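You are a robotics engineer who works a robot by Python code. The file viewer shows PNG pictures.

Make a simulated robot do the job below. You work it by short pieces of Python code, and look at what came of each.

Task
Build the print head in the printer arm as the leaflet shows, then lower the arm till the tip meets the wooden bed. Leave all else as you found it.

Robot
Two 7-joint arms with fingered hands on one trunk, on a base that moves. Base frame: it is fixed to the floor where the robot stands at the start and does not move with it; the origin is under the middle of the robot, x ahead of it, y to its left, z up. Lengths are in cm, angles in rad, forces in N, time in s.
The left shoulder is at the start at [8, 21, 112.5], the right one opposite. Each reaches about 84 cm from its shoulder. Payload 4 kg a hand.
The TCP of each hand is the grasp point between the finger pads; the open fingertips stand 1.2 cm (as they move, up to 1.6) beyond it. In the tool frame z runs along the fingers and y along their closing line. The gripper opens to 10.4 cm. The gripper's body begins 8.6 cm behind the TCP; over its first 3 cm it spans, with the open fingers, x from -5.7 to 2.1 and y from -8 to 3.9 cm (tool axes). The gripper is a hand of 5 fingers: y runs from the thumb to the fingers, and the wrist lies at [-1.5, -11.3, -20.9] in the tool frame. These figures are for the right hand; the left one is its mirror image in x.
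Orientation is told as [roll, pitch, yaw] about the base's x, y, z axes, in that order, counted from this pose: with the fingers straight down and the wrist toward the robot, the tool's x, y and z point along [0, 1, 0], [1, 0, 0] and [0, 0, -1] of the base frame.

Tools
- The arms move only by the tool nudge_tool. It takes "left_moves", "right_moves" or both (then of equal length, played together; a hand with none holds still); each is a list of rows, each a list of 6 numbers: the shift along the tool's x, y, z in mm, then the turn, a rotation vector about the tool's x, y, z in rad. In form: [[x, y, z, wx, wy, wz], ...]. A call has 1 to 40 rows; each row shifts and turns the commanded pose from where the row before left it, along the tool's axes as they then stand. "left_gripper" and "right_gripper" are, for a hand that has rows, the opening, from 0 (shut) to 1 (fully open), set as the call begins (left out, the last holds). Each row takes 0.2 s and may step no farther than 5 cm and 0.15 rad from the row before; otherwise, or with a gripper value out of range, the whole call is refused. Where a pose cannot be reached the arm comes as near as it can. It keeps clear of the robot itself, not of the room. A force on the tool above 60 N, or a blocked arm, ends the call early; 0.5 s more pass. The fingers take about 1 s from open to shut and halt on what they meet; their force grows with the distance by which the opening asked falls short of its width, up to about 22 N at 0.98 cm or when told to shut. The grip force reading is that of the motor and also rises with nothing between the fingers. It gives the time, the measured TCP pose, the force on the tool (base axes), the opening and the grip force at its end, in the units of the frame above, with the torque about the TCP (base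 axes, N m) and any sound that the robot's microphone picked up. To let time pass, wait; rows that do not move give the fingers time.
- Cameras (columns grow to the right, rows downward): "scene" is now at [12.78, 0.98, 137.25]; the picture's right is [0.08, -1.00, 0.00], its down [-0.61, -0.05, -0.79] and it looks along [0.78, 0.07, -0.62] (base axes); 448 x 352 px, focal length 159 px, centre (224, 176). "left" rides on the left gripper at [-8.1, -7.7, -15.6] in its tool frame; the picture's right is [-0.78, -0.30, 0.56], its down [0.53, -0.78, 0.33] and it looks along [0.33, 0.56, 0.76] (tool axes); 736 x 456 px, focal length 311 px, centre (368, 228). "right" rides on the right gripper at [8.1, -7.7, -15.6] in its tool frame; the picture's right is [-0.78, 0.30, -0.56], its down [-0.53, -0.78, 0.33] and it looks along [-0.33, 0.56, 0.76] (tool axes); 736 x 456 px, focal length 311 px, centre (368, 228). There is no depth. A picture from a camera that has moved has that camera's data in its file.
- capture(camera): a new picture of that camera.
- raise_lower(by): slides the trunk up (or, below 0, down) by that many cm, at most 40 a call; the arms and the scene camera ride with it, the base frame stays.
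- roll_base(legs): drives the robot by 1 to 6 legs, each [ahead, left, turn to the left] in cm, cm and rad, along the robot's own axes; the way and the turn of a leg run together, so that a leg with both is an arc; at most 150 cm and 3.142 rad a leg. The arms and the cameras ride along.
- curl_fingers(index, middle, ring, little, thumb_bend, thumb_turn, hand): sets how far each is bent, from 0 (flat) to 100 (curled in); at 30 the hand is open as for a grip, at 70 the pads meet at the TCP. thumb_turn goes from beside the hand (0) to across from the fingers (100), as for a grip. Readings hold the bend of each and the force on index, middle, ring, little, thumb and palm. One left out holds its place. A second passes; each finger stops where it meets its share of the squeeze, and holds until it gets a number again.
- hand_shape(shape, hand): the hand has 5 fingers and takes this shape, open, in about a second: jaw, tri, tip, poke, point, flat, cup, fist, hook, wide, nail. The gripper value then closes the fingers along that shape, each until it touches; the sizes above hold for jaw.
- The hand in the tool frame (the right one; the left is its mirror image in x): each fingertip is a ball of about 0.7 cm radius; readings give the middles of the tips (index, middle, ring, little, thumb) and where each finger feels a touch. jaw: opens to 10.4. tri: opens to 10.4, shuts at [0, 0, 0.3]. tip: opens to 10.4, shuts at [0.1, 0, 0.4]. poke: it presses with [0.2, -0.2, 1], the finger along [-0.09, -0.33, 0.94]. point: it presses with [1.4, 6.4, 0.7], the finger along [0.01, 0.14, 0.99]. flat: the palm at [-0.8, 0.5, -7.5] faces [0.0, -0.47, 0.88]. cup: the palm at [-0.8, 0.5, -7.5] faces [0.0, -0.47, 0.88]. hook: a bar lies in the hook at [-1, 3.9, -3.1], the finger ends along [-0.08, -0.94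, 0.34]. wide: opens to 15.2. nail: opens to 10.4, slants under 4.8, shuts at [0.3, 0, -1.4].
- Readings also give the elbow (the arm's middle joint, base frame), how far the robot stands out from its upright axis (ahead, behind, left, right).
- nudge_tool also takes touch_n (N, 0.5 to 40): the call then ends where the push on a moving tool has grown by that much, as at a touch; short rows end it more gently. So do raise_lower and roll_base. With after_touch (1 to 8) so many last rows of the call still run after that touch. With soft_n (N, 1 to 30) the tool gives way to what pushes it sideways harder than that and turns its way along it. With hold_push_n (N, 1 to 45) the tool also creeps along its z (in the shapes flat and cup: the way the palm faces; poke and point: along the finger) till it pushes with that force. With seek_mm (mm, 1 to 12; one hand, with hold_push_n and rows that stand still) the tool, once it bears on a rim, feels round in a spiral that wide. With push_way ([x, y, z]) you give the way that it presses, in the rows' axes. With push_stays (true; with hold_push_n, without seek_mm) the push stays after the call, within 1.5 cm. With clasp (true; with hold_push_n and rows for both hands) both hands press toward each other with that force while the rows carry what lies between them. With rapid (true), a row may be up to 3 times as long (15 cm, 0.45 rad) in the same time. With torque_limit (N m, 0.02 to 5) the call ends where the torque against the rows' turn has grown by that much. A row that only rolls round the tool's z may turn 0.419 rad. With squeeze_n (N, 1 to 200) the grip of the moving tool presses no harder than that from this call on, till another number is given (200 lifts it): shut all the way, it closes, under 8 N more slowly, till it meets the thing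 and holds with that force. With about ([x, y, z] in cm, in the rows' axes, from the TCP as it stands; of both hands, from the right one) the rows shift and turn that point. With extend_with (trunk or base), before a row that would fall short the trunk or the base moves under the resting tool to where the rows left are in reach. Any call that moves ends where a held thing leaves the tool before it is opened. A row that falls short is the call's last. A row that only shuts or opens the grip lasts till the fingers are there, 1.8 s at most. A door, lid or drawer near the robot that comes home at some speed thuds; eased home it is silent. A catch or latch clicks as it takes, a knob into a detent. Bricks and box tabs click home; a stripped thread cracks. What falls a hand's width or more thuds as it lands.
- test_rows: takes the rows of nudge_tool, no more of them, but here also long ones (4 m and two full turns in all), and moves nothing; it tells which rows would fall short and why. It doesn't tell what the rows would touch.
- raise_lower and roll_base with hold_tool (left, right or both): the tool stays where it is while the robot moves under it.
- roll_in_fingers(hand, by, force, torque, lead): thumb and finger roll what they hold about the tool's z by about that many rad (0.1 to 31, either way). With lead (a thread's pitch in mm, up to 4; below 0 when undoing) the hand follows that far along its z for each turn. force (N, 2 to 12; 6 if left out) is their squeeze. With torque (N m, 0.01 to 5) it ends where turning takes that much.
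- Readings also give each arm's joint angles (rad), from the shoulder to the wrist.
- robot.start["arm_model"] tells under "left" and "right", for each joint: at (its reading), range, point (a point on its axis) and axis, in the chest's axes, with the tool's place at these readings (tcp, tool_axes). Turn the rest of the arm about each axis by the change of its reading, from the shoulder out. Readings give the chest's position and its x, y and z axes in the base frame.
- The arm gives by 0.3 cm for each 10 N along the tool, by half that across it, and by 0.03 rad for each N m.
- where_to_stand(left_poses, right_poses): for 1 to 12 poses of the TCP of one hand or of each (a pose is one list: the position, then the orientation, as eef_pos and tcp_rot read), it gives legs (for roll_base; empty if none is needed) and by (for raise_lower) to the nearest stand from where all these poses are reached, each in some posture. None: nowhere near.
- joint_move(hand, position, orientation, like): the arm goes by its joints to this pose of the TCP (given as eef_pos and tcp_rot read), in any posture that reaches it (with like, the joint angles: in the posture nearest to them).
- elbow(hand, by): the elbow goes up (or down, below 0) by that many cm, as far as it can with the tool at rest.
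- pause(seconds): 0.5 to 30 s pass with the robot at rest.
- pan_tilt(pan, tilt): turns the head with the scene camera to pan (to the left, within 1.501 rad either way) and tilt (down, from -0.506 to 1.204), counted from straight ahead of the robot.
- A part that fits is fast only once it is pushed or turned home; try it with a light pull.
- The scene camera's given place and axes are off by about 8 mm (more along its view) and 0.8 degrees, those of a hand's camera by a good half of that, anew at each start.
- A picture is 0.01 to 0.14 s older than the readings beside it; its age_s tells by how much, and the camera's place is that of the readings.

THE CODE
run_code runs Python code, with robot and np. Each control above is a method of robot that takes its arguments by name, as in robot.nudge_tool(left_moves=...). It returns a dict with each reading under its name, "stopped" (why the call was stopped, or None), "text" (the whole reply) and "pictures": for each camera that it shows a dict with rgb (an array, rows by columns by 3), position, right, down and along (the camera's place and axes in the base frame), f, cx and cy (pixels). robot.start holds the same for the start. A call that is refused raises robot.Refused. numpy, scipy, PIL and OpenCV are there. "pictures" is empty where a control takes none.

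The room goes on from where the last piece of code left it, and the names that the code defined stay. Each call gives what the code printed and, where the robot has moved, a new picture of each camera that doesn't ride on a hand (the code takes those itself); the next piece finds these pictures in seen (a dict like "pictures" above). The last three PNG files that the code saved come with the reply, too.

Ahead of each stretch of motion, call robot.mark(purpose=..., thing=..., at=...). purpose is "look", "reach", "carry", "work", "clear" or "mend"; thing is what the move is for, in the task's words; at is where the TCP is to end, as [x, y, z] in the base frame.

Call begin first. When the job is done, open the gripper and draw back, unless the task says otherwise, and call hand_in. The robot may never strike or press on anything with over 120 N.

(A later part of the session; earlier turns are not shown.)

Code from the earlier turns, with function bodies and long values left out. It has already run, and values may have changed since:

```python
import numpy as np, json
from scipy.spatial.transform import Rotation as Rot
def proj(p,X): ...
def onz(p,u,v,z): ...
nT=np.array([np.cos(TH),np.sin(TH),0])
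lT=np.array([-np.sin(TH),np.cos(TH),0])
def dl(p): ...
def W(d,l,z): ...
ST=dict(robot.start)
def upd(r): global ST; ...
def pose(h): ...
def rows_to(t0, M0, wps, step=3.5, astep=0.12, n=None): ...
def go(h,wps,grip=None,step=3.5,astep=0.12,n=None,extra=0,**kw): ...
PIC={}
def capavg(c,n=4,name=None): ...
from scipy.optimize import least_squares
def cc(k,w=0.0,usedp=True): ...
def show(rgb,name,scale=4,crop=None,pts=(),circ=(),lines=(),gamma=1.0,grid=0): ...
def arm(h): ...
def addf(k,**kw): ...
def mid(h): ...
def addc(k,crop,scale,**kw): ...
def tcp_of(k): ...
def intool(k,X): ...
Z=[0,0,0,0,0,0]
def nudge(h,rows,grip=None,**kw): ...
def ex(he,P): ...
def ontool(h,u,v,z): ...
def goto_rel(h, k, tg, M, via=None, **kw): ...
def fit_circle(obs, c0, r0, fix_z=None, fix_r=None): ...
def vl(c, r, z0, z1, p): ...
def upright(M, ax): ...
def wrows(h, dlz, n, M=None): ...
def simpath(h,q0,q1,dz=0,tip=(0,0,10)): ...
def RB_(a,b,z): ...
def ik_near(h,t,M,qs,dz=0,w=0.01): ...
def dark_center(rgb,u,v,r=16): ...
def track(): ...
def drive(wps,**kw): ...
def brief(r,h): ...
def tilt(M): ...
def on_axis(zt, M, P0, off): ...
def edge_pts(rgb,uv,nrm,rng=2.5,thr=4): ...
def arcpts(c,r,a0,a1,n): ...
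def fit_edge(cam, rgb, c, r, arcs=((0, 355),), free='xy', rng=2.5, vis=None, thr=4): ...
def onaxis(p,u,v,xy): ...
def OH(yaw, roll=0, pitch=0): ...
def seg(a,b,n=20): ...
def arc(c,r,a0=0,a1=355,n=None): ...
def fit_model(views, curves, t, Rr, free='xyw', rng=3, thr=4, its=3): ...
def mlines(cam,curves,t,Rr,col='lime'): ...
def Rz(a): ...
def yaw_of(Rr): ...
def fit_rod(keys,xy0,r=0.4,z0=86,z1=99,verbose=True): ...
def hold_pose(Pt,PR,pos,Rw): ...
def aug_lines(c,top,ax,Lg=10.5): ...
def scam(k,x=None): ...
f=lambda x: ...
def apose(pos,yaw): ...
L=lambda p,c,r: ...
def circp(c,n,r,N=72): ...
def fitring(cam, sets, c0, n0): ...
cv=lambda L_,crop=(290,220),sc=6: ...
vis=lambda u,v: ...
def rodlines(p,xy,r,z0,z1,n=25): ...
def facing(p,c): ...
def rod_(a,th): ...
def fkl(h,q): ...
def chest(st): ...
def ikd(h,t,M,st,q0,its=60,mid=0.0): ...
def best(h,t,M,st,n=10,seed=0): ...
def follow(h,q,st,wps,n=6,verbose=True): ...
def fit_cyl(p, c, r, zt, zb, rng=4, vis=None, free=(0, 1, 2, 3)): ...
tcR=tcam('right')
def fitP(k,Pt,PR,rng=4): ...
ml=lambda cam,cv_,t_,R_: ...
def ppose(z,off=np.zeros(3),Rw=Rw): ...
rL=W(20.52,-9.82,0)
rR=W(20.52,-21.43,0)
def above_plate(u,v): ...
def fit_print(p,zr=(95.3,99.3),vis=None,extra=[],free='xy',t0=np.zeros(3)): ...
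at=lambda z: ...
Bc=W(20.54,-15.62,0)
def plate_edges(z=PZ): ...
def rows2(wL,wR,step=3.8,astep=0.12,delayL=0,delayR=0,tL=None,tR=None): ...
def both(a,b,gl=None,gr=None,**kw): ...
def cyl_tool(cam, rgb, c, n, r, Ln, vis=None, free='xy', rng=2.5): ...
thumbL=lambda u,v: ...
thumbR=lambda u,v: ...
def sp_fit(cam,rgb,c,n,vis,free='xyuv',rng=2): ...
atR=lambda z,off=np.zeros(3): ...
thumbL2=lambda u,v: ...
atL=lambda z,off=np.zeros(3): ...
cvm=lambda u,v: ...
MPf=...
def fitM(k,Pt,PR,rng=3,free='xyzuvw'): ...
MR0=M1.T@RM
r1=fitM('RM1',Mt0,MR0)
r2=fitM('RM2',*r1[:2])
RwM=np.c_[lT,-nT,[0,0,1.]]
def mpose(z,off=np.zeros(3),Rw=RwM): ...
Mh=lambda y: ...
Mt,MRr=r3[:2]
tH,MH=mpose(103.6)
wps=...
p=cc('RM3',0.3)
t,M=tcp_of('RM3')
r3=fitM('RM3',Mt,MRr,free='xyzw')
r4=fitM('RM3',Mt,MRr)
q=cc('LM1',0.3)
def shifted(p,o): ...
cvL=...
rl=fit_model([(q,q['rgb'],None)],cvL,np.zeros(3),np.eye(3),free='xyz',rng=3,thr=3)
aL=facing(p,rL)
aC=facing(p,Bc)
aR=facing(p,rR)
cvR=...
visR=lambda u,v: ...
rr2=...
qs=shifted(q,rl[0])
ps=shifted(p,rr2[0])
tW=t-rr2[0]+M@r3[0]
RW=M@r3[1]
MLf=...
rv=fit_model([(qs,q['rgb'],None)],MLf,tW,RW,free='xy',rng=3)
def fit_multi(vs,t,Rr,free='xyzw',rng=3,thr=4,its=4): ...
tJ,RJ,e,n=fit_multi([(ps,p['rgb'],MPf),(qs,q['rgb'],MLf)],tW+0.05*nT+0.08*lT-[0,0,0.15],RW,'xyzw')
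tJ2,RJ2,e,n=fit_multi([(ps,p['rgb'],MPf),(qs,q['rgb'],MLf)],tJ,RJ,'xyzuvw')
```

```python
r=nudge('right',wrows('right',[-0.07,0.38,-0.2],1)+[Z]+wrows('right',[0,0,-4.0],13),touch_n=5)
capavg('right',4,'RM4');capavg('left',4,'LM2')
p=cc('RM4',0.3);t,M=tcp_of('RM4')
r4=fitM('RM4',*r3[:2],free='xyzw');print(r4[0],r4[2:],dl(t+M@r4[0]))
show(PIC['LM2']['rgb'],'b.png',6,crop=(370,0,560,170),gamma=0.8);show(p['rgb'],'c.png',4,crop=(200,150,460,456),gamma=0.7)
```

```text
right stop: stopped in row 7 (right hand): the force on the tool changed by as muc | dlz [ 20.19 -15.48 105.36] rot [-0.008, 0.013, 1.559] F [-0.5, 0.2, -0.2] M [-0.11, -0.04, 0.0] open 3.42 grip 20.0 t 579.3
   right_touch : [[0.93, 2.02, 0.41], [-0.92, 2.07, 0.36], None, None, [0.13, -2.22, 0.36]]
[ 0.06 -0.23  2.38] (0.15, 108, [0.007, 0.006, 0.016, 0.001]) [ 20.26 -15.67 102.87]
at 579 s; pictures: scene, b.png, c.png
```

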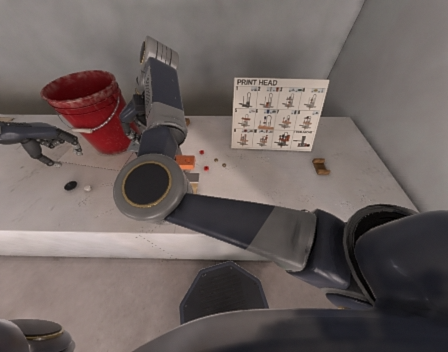

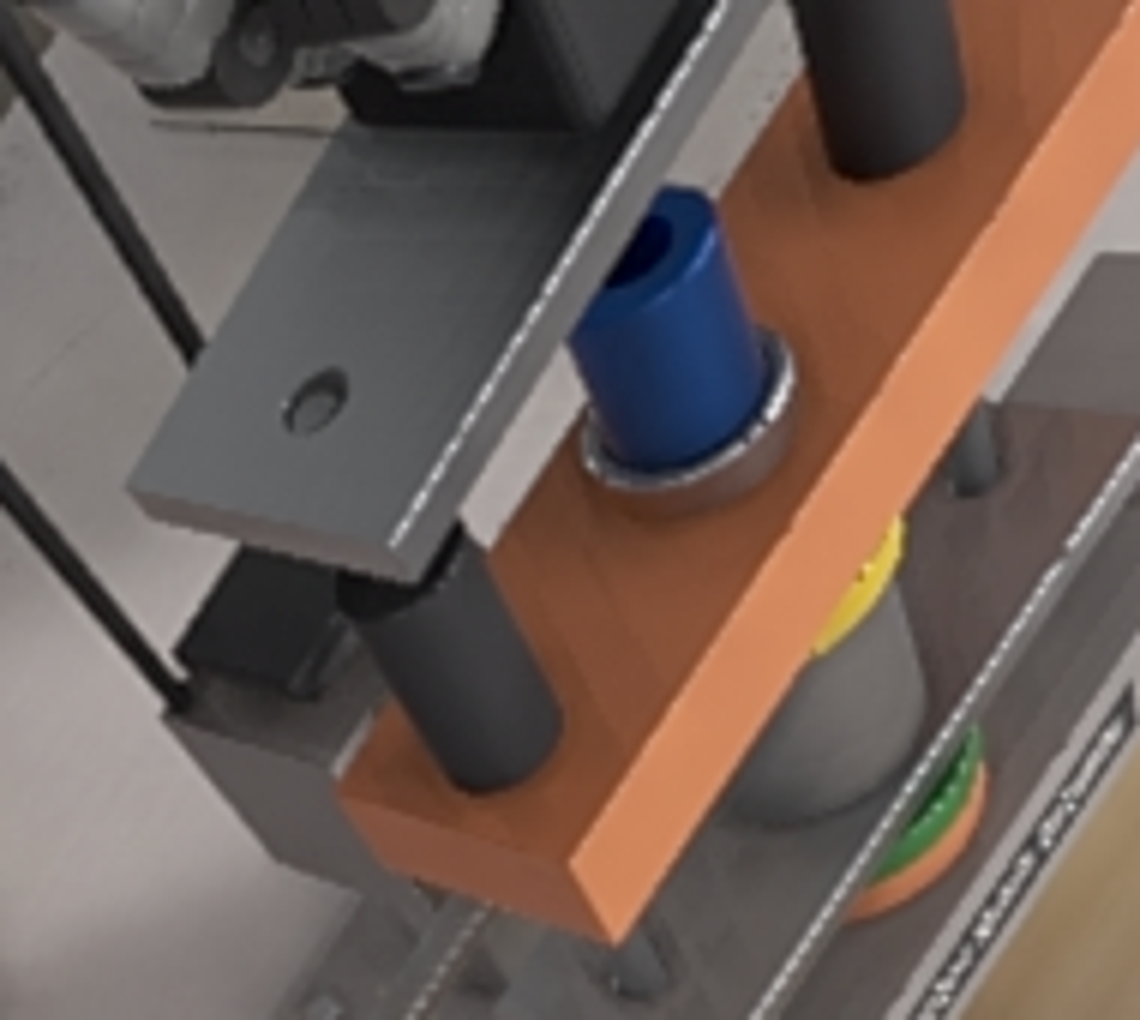

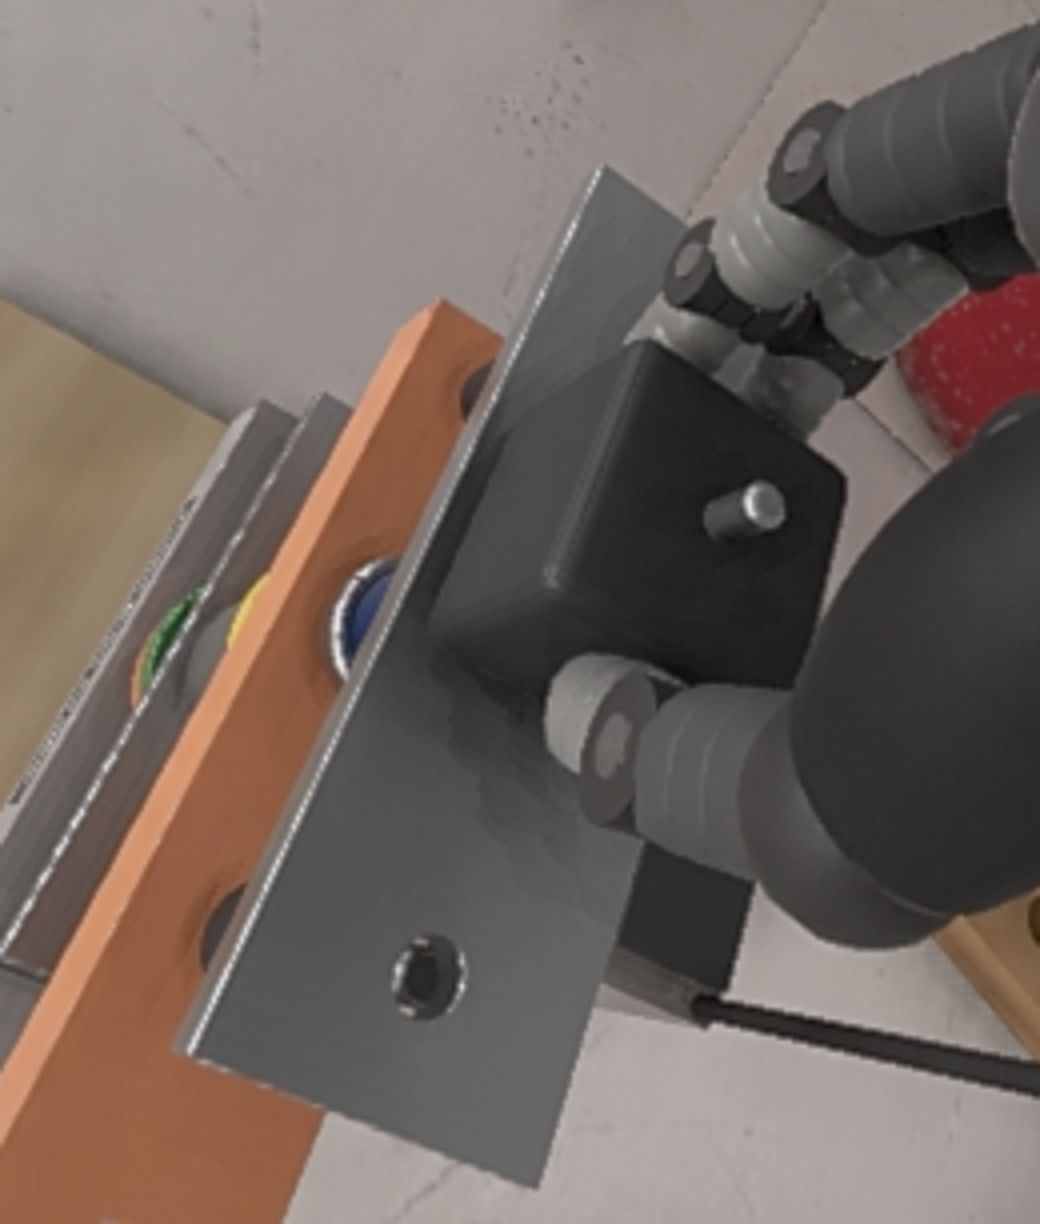

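```python
r4=fitM('RM4',*r3[:2],rng=4);r4=fitM('RM4',*r4[:2]);print(r4[0],Rot.from_matrix(r4[1]@r3[1].T).as_rotvec().round(3).tolist(),r4[2:])
hb=r4[0]+r4[1]@[-5.805,0,-0.68]
Rt=onz(tcR,200+419.5/4,150+977/4,hb[2]);print('rod - hole (d,l)',dl(M@(Rt-hb))-dl(np.zeros(3)))
cir=lambda cam,c,Rr,r_:[tuple(x) for x in proj(cam,arc([0,0,0],r_,0,360,40)[0]@Rr.T+c)]
show(p['rgb'],'a.png',24,crop=(290,378,325,410),gamma=0.6,lines=[cir(tcR,hb,r4[1],0.49),cir(tcR,r4[0]+r4[1]@[-5.805,0,0],r4[1],0.49),(cir(tcR,Rt,r4[1],0.3),'cyan')])
q=cc('LM2',0.3);qs=shifted(q,rl[0])
RW=M@r4[1];tW=t+M@r4[0];print(dl(tW),Rot.from_matrix(RwM.T@RW).as_rotvec().round(3).tolist())
# right hole lies on its rod top: pin the height there
tW=tW+[0,0,102.0-(tW+RW@[-5.805,0,-0.68])[2]]
rv=fit_multi([(qs,q['rgb'],MLf)],tW+0.2*nT,RW,'xy',rng=4);rv=fit_multi([(qs,q['rgb'],MLf)],*rv[:2],'xyw',rng=2)
print('left view',[dl(rv[0]+rv[1]@[x,0,-0.35]).round(2).tolist() for x in (5.805,-5.805)],rv[2:])
show(q['rgb'],'b.png',10,crop=(385,25,475,110),gamma=0.7,lines=ml(qs,MLf,*rv[:2])+[(L(qs,rL+[0,0,102.03],0.3),'cyan')])
```

```text
[-0.01 -0.21  2.61] [0.054, -0.001, 0.024] (0.12, 132, [0.004, 0.005, 0.009, 0.003, 0.002, 0.001])
rod - hole (d,l) [0.15 0.06 0.  ]
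[ 20.34 -15.66 102.65] [-0.006, 0.06, -0.026]
left view [[20.76, -10.07, 101.64], [20.67, -21.66, 102.34]] (0.24, 73)
at 579 s; pictures: a.png, b.png
```

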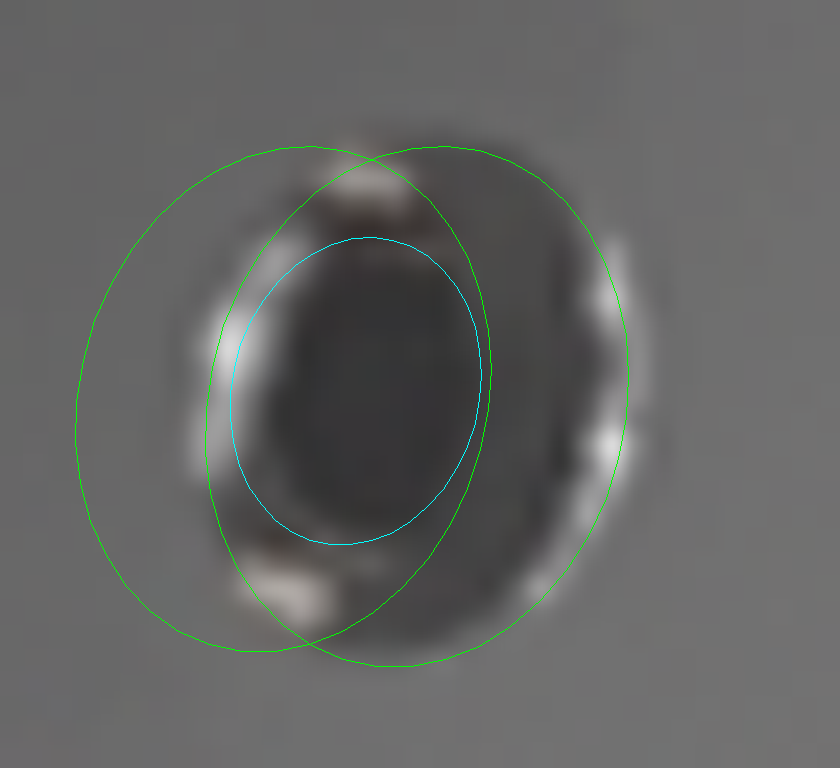

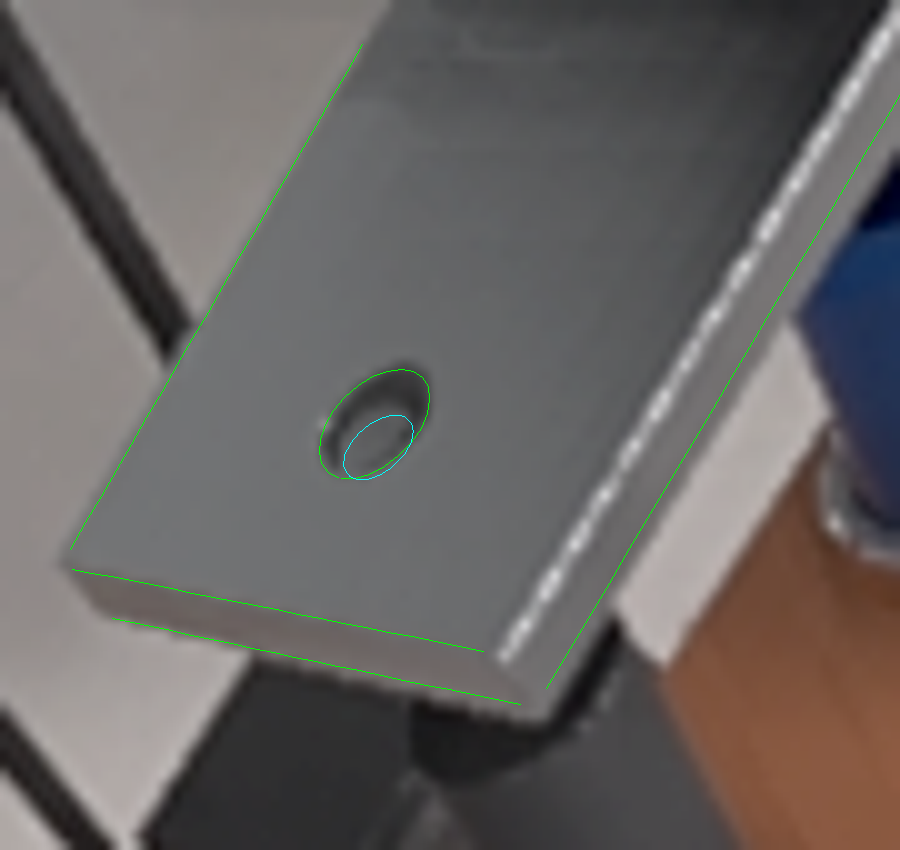

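```python
t,M=pose('right');P=t+M@r4[0]
dR=Rot.from_rotvec(RwM@np.array([0,-0.03,0.014])).as_matrix();M2=dR@M
t2=P+0.12*nT+0.04*lT+[0,0,0.25]-M2@r4[0]
rows=rows_to(t,M,[(t2,M2)],0.5,0.05)+[Z]+wrows('right',[0,0,-3.7],12,M2)
r=nudge('right',rows,touch_n=6)
capavg('right',4,'RM5');capavg('left',4,'LM3')
p=cc('RM5',0.3);t,M=tcp_of('RM5')
r5=fitM('RM5',*r4[:2],rng=4);r5=fitM('RM5',*r5[:2]);print(r5[0],r5[2:],dl(t+M@r5[0]),Rot.from_matrix(RwM.T@M@r5[1]).as_rotvec().round(3).tolist())
show(PIC['LM3']['rgb'],'b.png',6,crop=(370,0,560,170),gamma=0.8);show(p['rgb'],'c.png',4,crop=(200,150,460,456),gamma=0.7)
```

```text
right stop: stopped in row 6 (right hand): the force on the tool changed by as muc | dlz [ 20.33 -15.32 105.23] rot [-0.008, -0.017, 1.575] F [-0.9, 0.3, -0.5] M [-0.13, 0.01, -0.06] open 3.46 grip 20.0 t 580.9
   right_touch : [[0.87, 1.98, 0.35], [-1.0, 2.01, 0.43], None, None, [0.04, -2.19, 0.27]]
[-0.   -0.32  2.55] (0.14, 127, [0.005, 0.006, 0.01, 0.004, 0.002, 0.001]) [ 20.4  -15.63 102.63] [0.018, 0.074, -0.025]
at 581 s; pictures: scene, b.png, c.png
```

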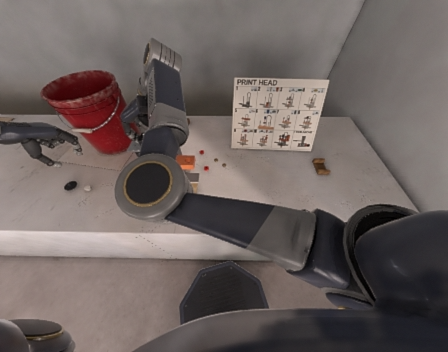

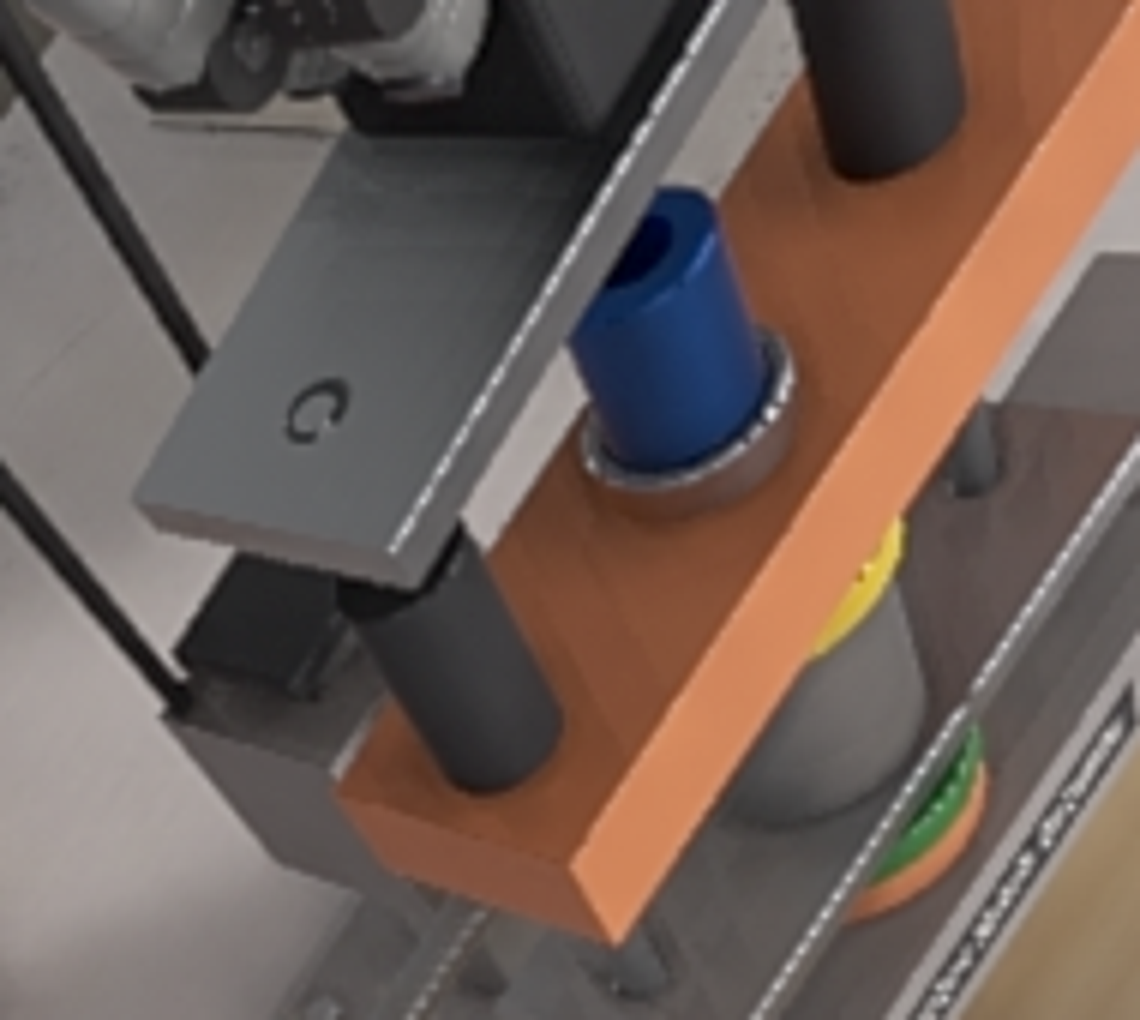

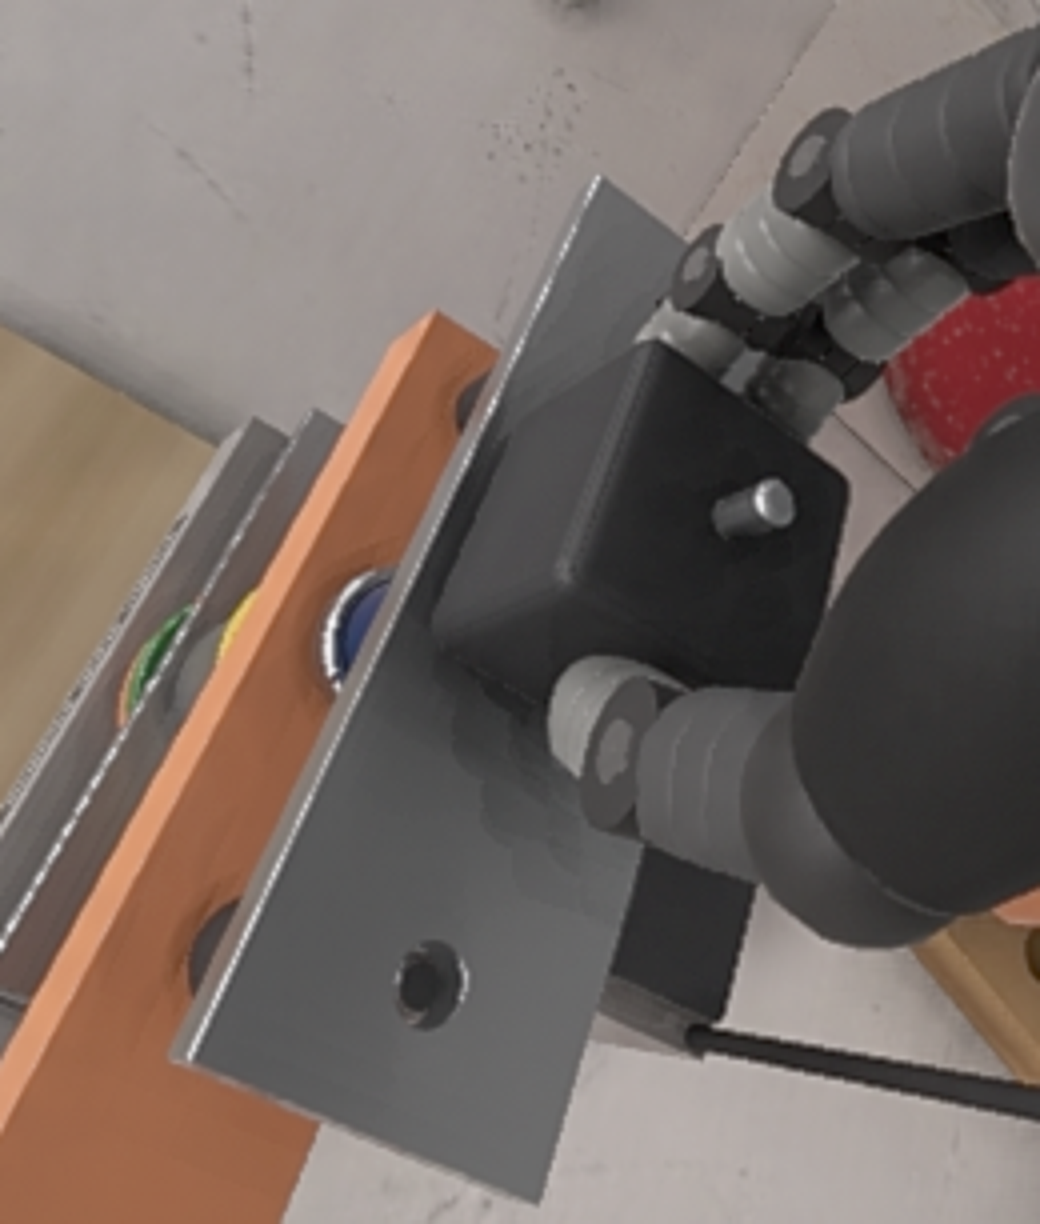

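```python
hb=r5[0]+r5[1]@[-5.805,0,-0.68]
show(p['rgb'],'a.png',24,crop=(290,380,325,412),gamma=0.6,lines=[cir(tcR,hb,r5[1],0.49),cir(tcR,r5[0]+r5[1]@[-5.805,0,0],r5[1],0.49)])
show(p['rgb'],'b.png',24,crop=(290,380,325,412),gamma=0.6)
show(PIC['RM3']['rgb'],'c.png',24,crop=(290,378,325,410),gamma=0.6,lines=[cir(tcR,r3[0]+r3[1]@[-5.805,0,z],r3[1],0.49) for z in (0,-0.68)])
print(Rot.from_matrix(r5[1]@r3[1].T).as_rotvec().round(3).tolist(), ST['right_fingertips'],ST['right_finger forces'])
r=upd(robot.pause(seconds=0.6));print(ST['right_force'],ST['right_moment'],ST.get('right_mean force'))
```

```text
[0.097, 0.021, 0.039] [[0.93, 2.48, 0.45], [-1.04, 2.39, 0.37], [-2.48, -0.45, -6.6], [-3.61, -0.52, -7.1], [0.07, -2.7, 0.35]] [9.9, 9.4, 0.0, 0.1, 18.7, 0.0]
[-0.2, -0.2, -0.8] [-0.12, -0.05, -0.04] [-0.51, -0.13, -1.04]
at 582 s; pictures: scene, a.png, b.png, c.png
```

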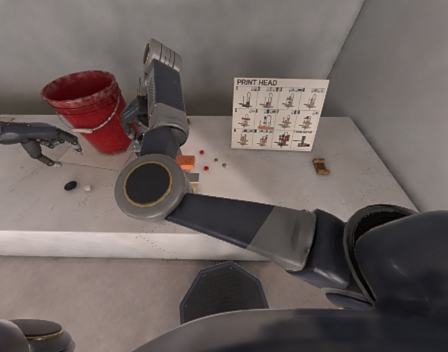

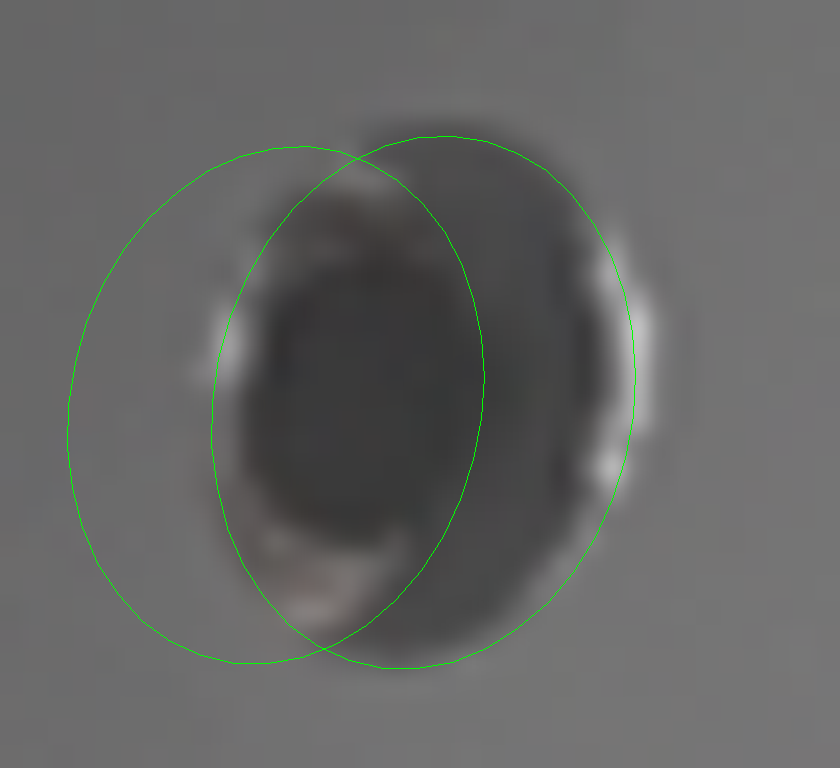

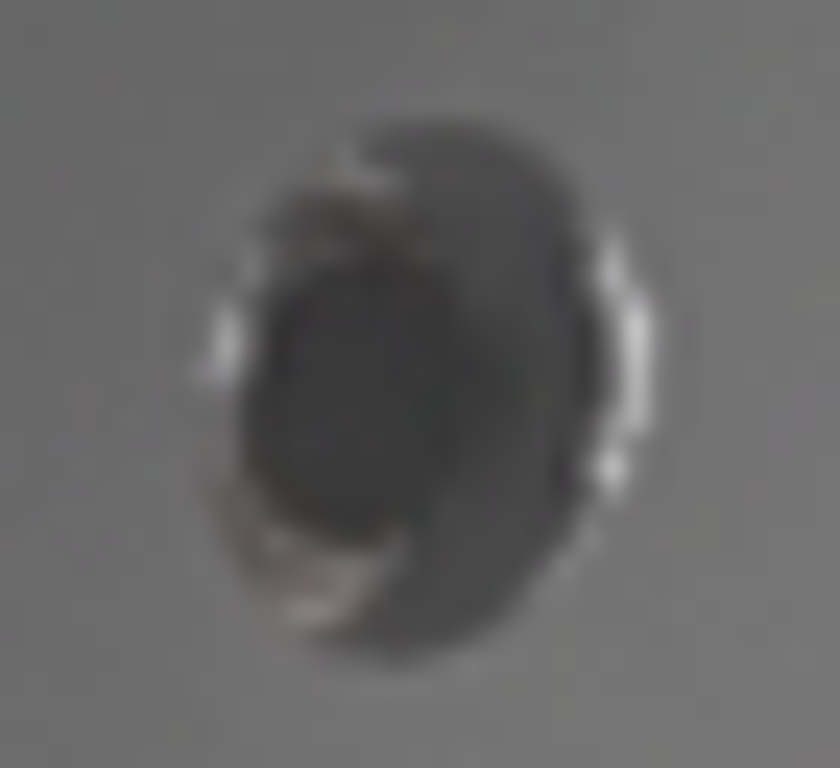

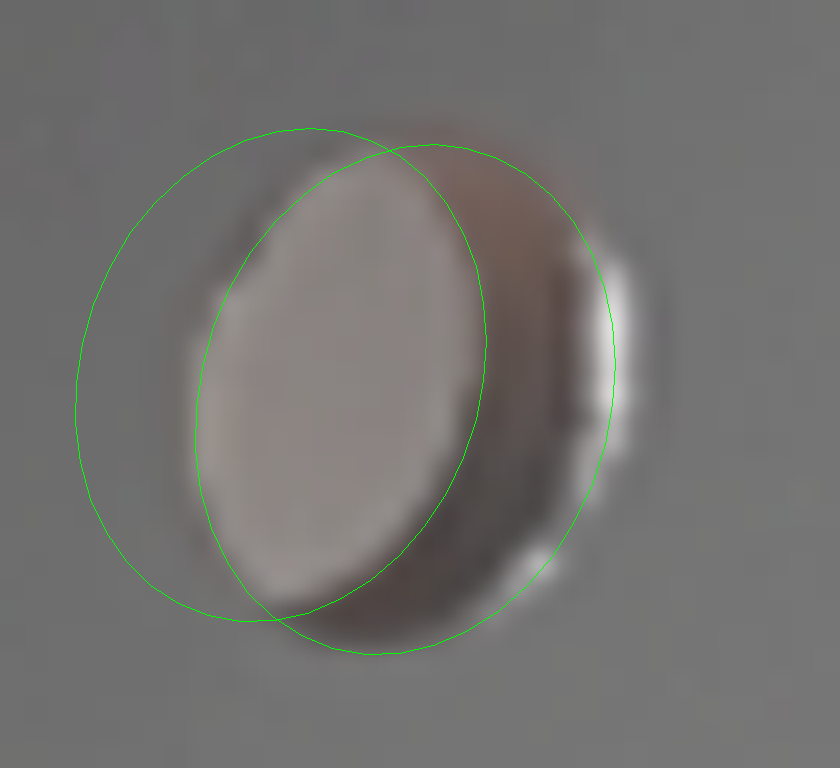

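```python
t,M=tcp_of('RM5')
dv=Rot.from_matrix(r5[1]@r3[1].T).as_rotvec();Ru=Rot.from_rotvec(0.35*dv).as_matrix()@r3[1];tu=r3[0]+0.35*(r5[0]-r3[0])
holeL=t+M@(r5[0]+r5[1]@[5.805,0,-0.34]);holeR=t+M@(r5[0]+r5[1]@[-5.805,0,-0.68]);print(dl(holeL),dl(holeR))
Rt_=Rot.from_rotvec(RwM@np.array([0,0.06,-0.006])).as_matrix()@RwM
M2=Rt_@Ru.T
PL=tu+Ru@[5.805,0,-0.34];PRr=tu+Ru@[-5.805,0,-0.68]
t2=holeL-M2@PL;t2[2]=holeR[2]+0.15-(M2@PRr)[2];print(dl(t2)-dl(t),Rot.from_matrix(M2@M.T).as_rotvec())
r=nudge('right',rows_to(t,M,[(t2,M2)],0.3,0.03)+[Z,Z])
capavg('right',4,'RM6');capavg('left',4,'LM4')
p=cc('RM6',0.3);t,M=tcp_of('RM6')
r6=fitM('RM6',tu,Ru,rng=4);r6=fitM('RM6',*r6[:2]);print(r6[0],r6[2:],dl(t+M@r6[0]),Rot.from_matrix(RwM.T@M@r6[1]).as_rotvec().round(3).tolist(),Rot.from_matrix(r6[1]@r3[1].T).as_rotvec().round(3).tolist())
u,v=proj(tcR,r6[0]+r6[1]@[-5.805,0,-0.3]);u0,v0=int(u)-17,int(v)-16;print(u0,v0)
show(p['rgb'],'a.png',24,crop=(u0,v0,u0+35,v0+32),gamma=0.6,lines=[cir(tcR,r6[0]+r6[1]@[-5.805,0,z],r6[1],0.49) for z in (0,-0.68)])
show(PIC['LM4']['rgb'],'b.png',10,crop=(385,25,475,110),gamma=0.7)
```

```text
[ 20.53  -9.87 101.86] [ 20.24 -21.47 102.39]
[0.1  0.02 0.29] [-0.04 -0.02 -0.01]
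right stop:  | dlz [ 20.53 -15.34 105.33] rot [-0.012, 0.018, 1.572] F [0.1, 1.4, -4.4] M [0.05, -0.03, 0.0] open 3.32 grip 19.9 t 582.4
   right_mean force : [-0.14, 1.48, -4.06]
   right_touch : [[0.84, 1.89, 0.39], [-0.96, 1.92, 0.41], None, None, [-0.29, -2.33, 0.31]]
[ 0.05 -0.36  2.59] (0.4, 69, [0.009, 0.015, 0.017, 0.009, 0.004, 0.002]) [ 20.56 -15.74 102.76] [0.102, 0.082, 0.004] [0.069, 0.112, 0.006]
288 382
at 582 s; pictures: scene, a.png, b.png
```

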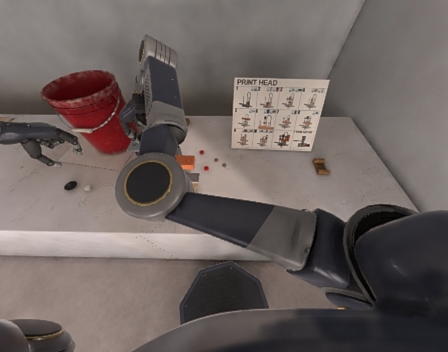

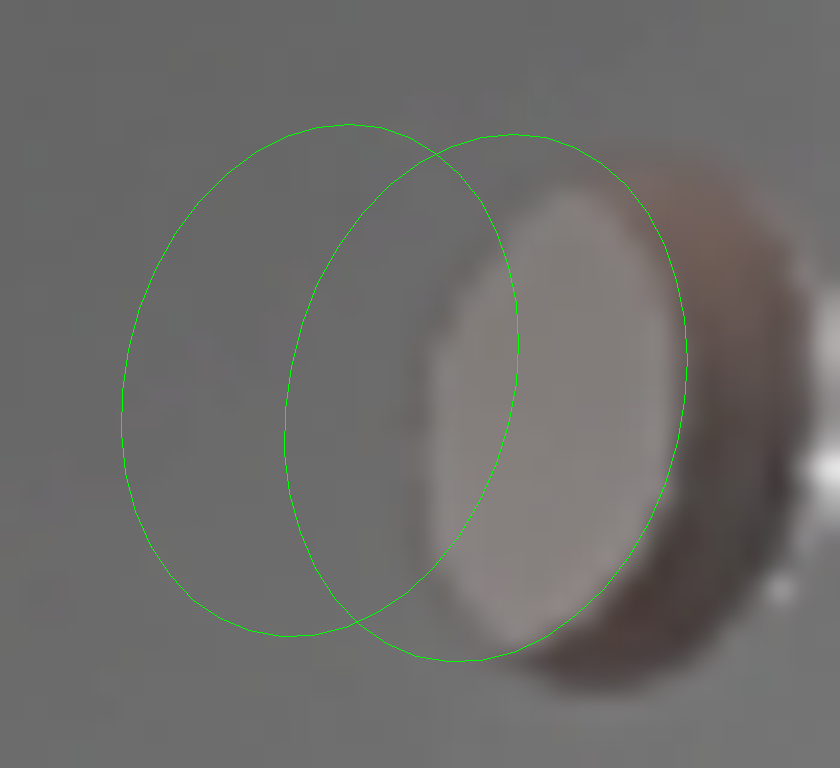

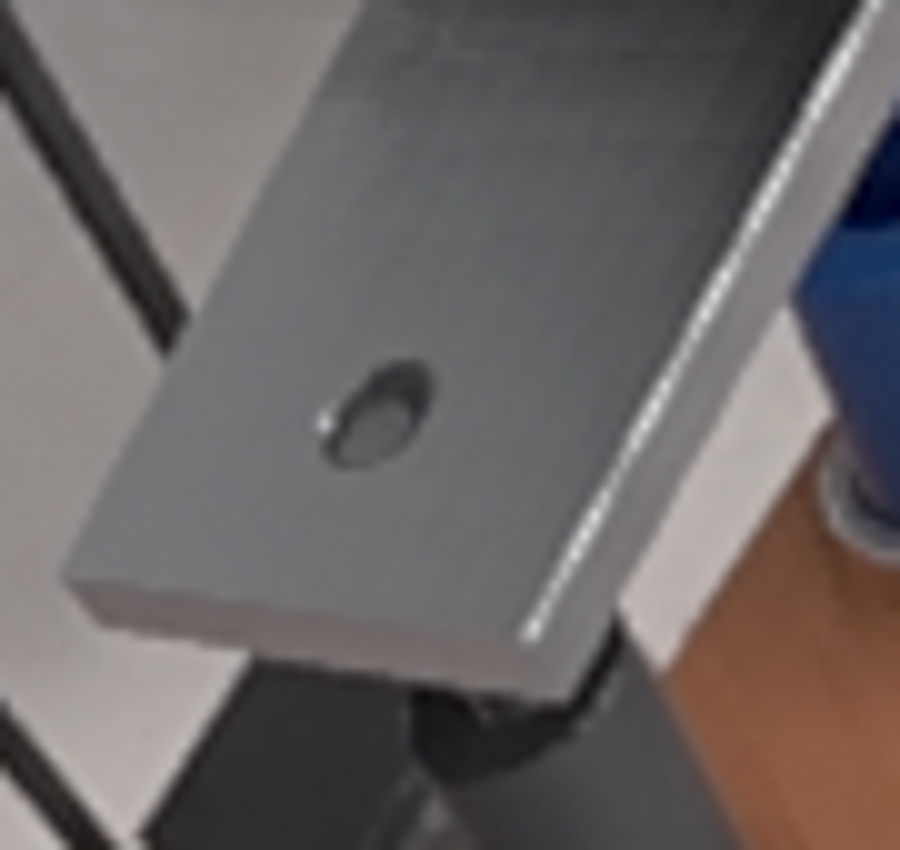

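```python
show(p['rgb'],'c.png',4,crop=(200,150,460,456),gamma=0.7)
show(PIC['LM4']['rgb'],'b.png',6,crop=(370,0,560,170),gamma=0.8)
print(ST['right_fingertips'],ST['right_finger forces'])
```

```text
[[0.87, 2.3, 0.4], [-1.04, 2.39, 0.37], [-2.48, -0.45, -6.6], [-3.61, -0.52, -7.1], [-0.19, -2.79, 0.35]] [9.7, 9.5, 0.0, 0.1, 17.7, 0.0]
at 582 s; pictures: c.png, b.png
```

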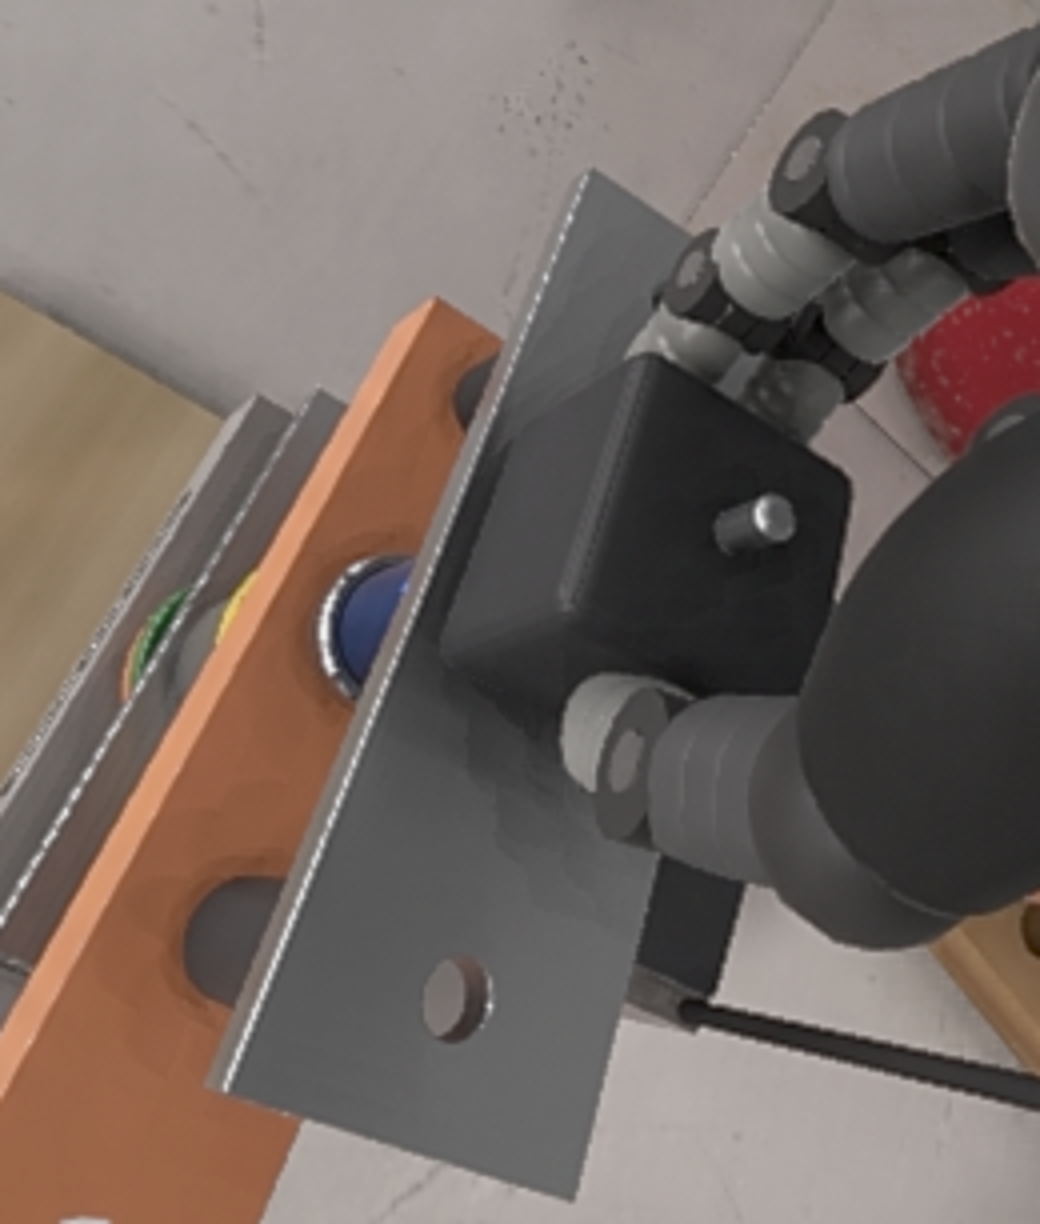

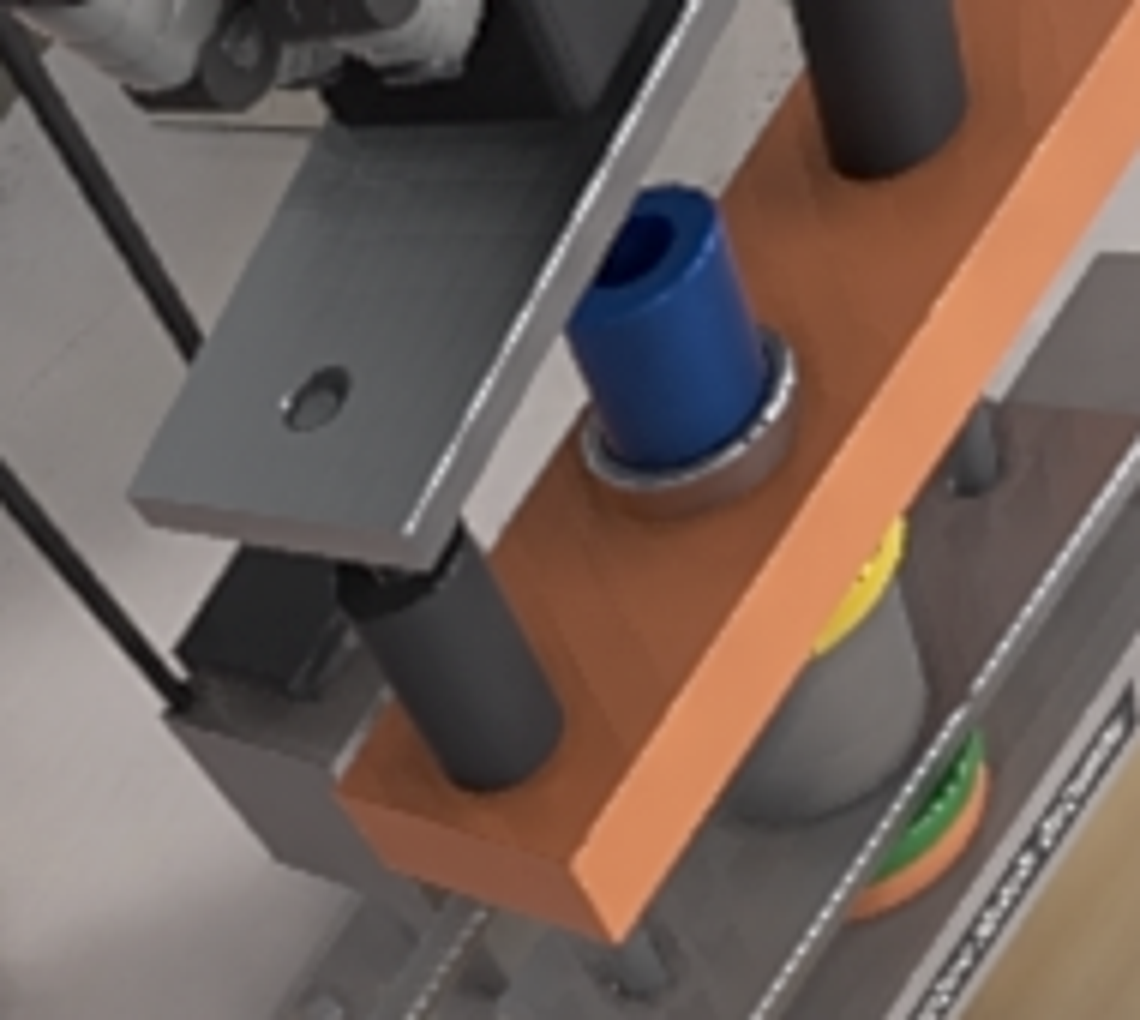

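```python
def pnpM(pts,t0,R0):
    Xm=np.array([a for a,b in pts],float);U=np.array([(200+b[0]/4,150+b[1]/4) for a,b in pts])
    f=lambda x:(proj(tcR,Xm@(Rot.from_rotvec(x[3:]).as_matrix()@R0).T+x[:3])-U).ravel()
    s=least_squares(f,np.r_[t0,0,0,0]);return s.x[:3],Rot.from_rotvec(s.x[3:]).as_matrix()@R0,np.abs(s.fun).mean()
g=pnpM([((7.47,2.45,0),(592,170)),((-7.47,2.45,0),(224,1092)),((-7.47,-2.45,0),(575,1201)),((-5.805,0,0),(457,998)),((0,0,4.65),(772,517))],*r3[:2]);print(g[0],g[2])
r6=fitM('RM6',*g[:2]);print(r6[0],r6[2:],Rot.from_matrix(RwM.T@M@r6[1]).as_rotvec().round(3).tolist(),Rot.from_matrix(r6[1]@r3[1].T).as_rotvec().round(3).tolist())
def regR(p):
    aL=facing(p,rL);aC=facing(p,Bc);aR=facing(p,rR)
    cv=[arc(rL+[0,0,94.72],1.03,aL-85,aL+30,14),arc(rR+[0,0,94.6],1.03,aR-70,aR+70,16),arc(Bc+[0,0,95.55],1.338,aC-70,aC+60,16)]+rodlines(p,rR,1.03,94.7,95.6,6)
    return cv
cvR=regR(p)
for k,rk in (('RM4',r4),('RM5',r5),('RM6',r6)):
    pp=cc(k,0.3);tt,MM=tcp_of(k)
    e0=proj(tcR,rk[0]+rk[1]@[-7.47,2.45,-0.68]);e1=proj(tcR,rk[0]+rk[1]@[7.47,2.45,-0.68])
    vis=lambda u,v:u<e0[0]+(v-e0[1])*(e1[0]-e0[0])/(e1[1]-e0[1])-2
    rg=fit_model([(pp,pp['rgb'],vis)],regR(pp),np.array([0,0,0.1]),np.eye(3),free='xy',rng=4,thr=3,its=4)
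    print(k,(dl(rg[0])-dl(np.zeros(3))).round(2),rg[2:4],'holes',[dl(tt-rg[0]+MM@(rk[0]+rk[1]@[x,0,-0.68])).round(2).tolist() for x in (5.805,-5.805)])
show(p['rgb'],'c.png',4,crop=(200,150,460,456),gamma=0.7,lines=ml(tcR,MPf,*r6[:2])+ml(p,cvR,rg[0],np.eye(3)))
```

```text
[-0.2  -0.3   2.68] 0.23132023031371887
[-0.18 -0.32  2.59] (0.12, 141, [0.003, 0.005, 0.008, 0.003, 0.002, 0.001]) [-0.009, 0.073, 0.037] [0.059, -0.0, -0.025]
RM4 [0.06 0.03 0.1 ] (0.13, 21) holes [[20.43, -9.93, 101.52], [20.13, -21.52, 102.22]]
RM5 [0.06 0.08 0.1 ] (0.13, 22) holes [[20.46, -9.97, 101.42], [20.18, -21.55, 102.29]]
RM6 [ 0.16 -0.01  0.1 ] (0.22, 42) holes [[20.42, -9.96, 101.56], [20.85, -21.53, 102.4]]
at 582 s; pictures: c.png
```

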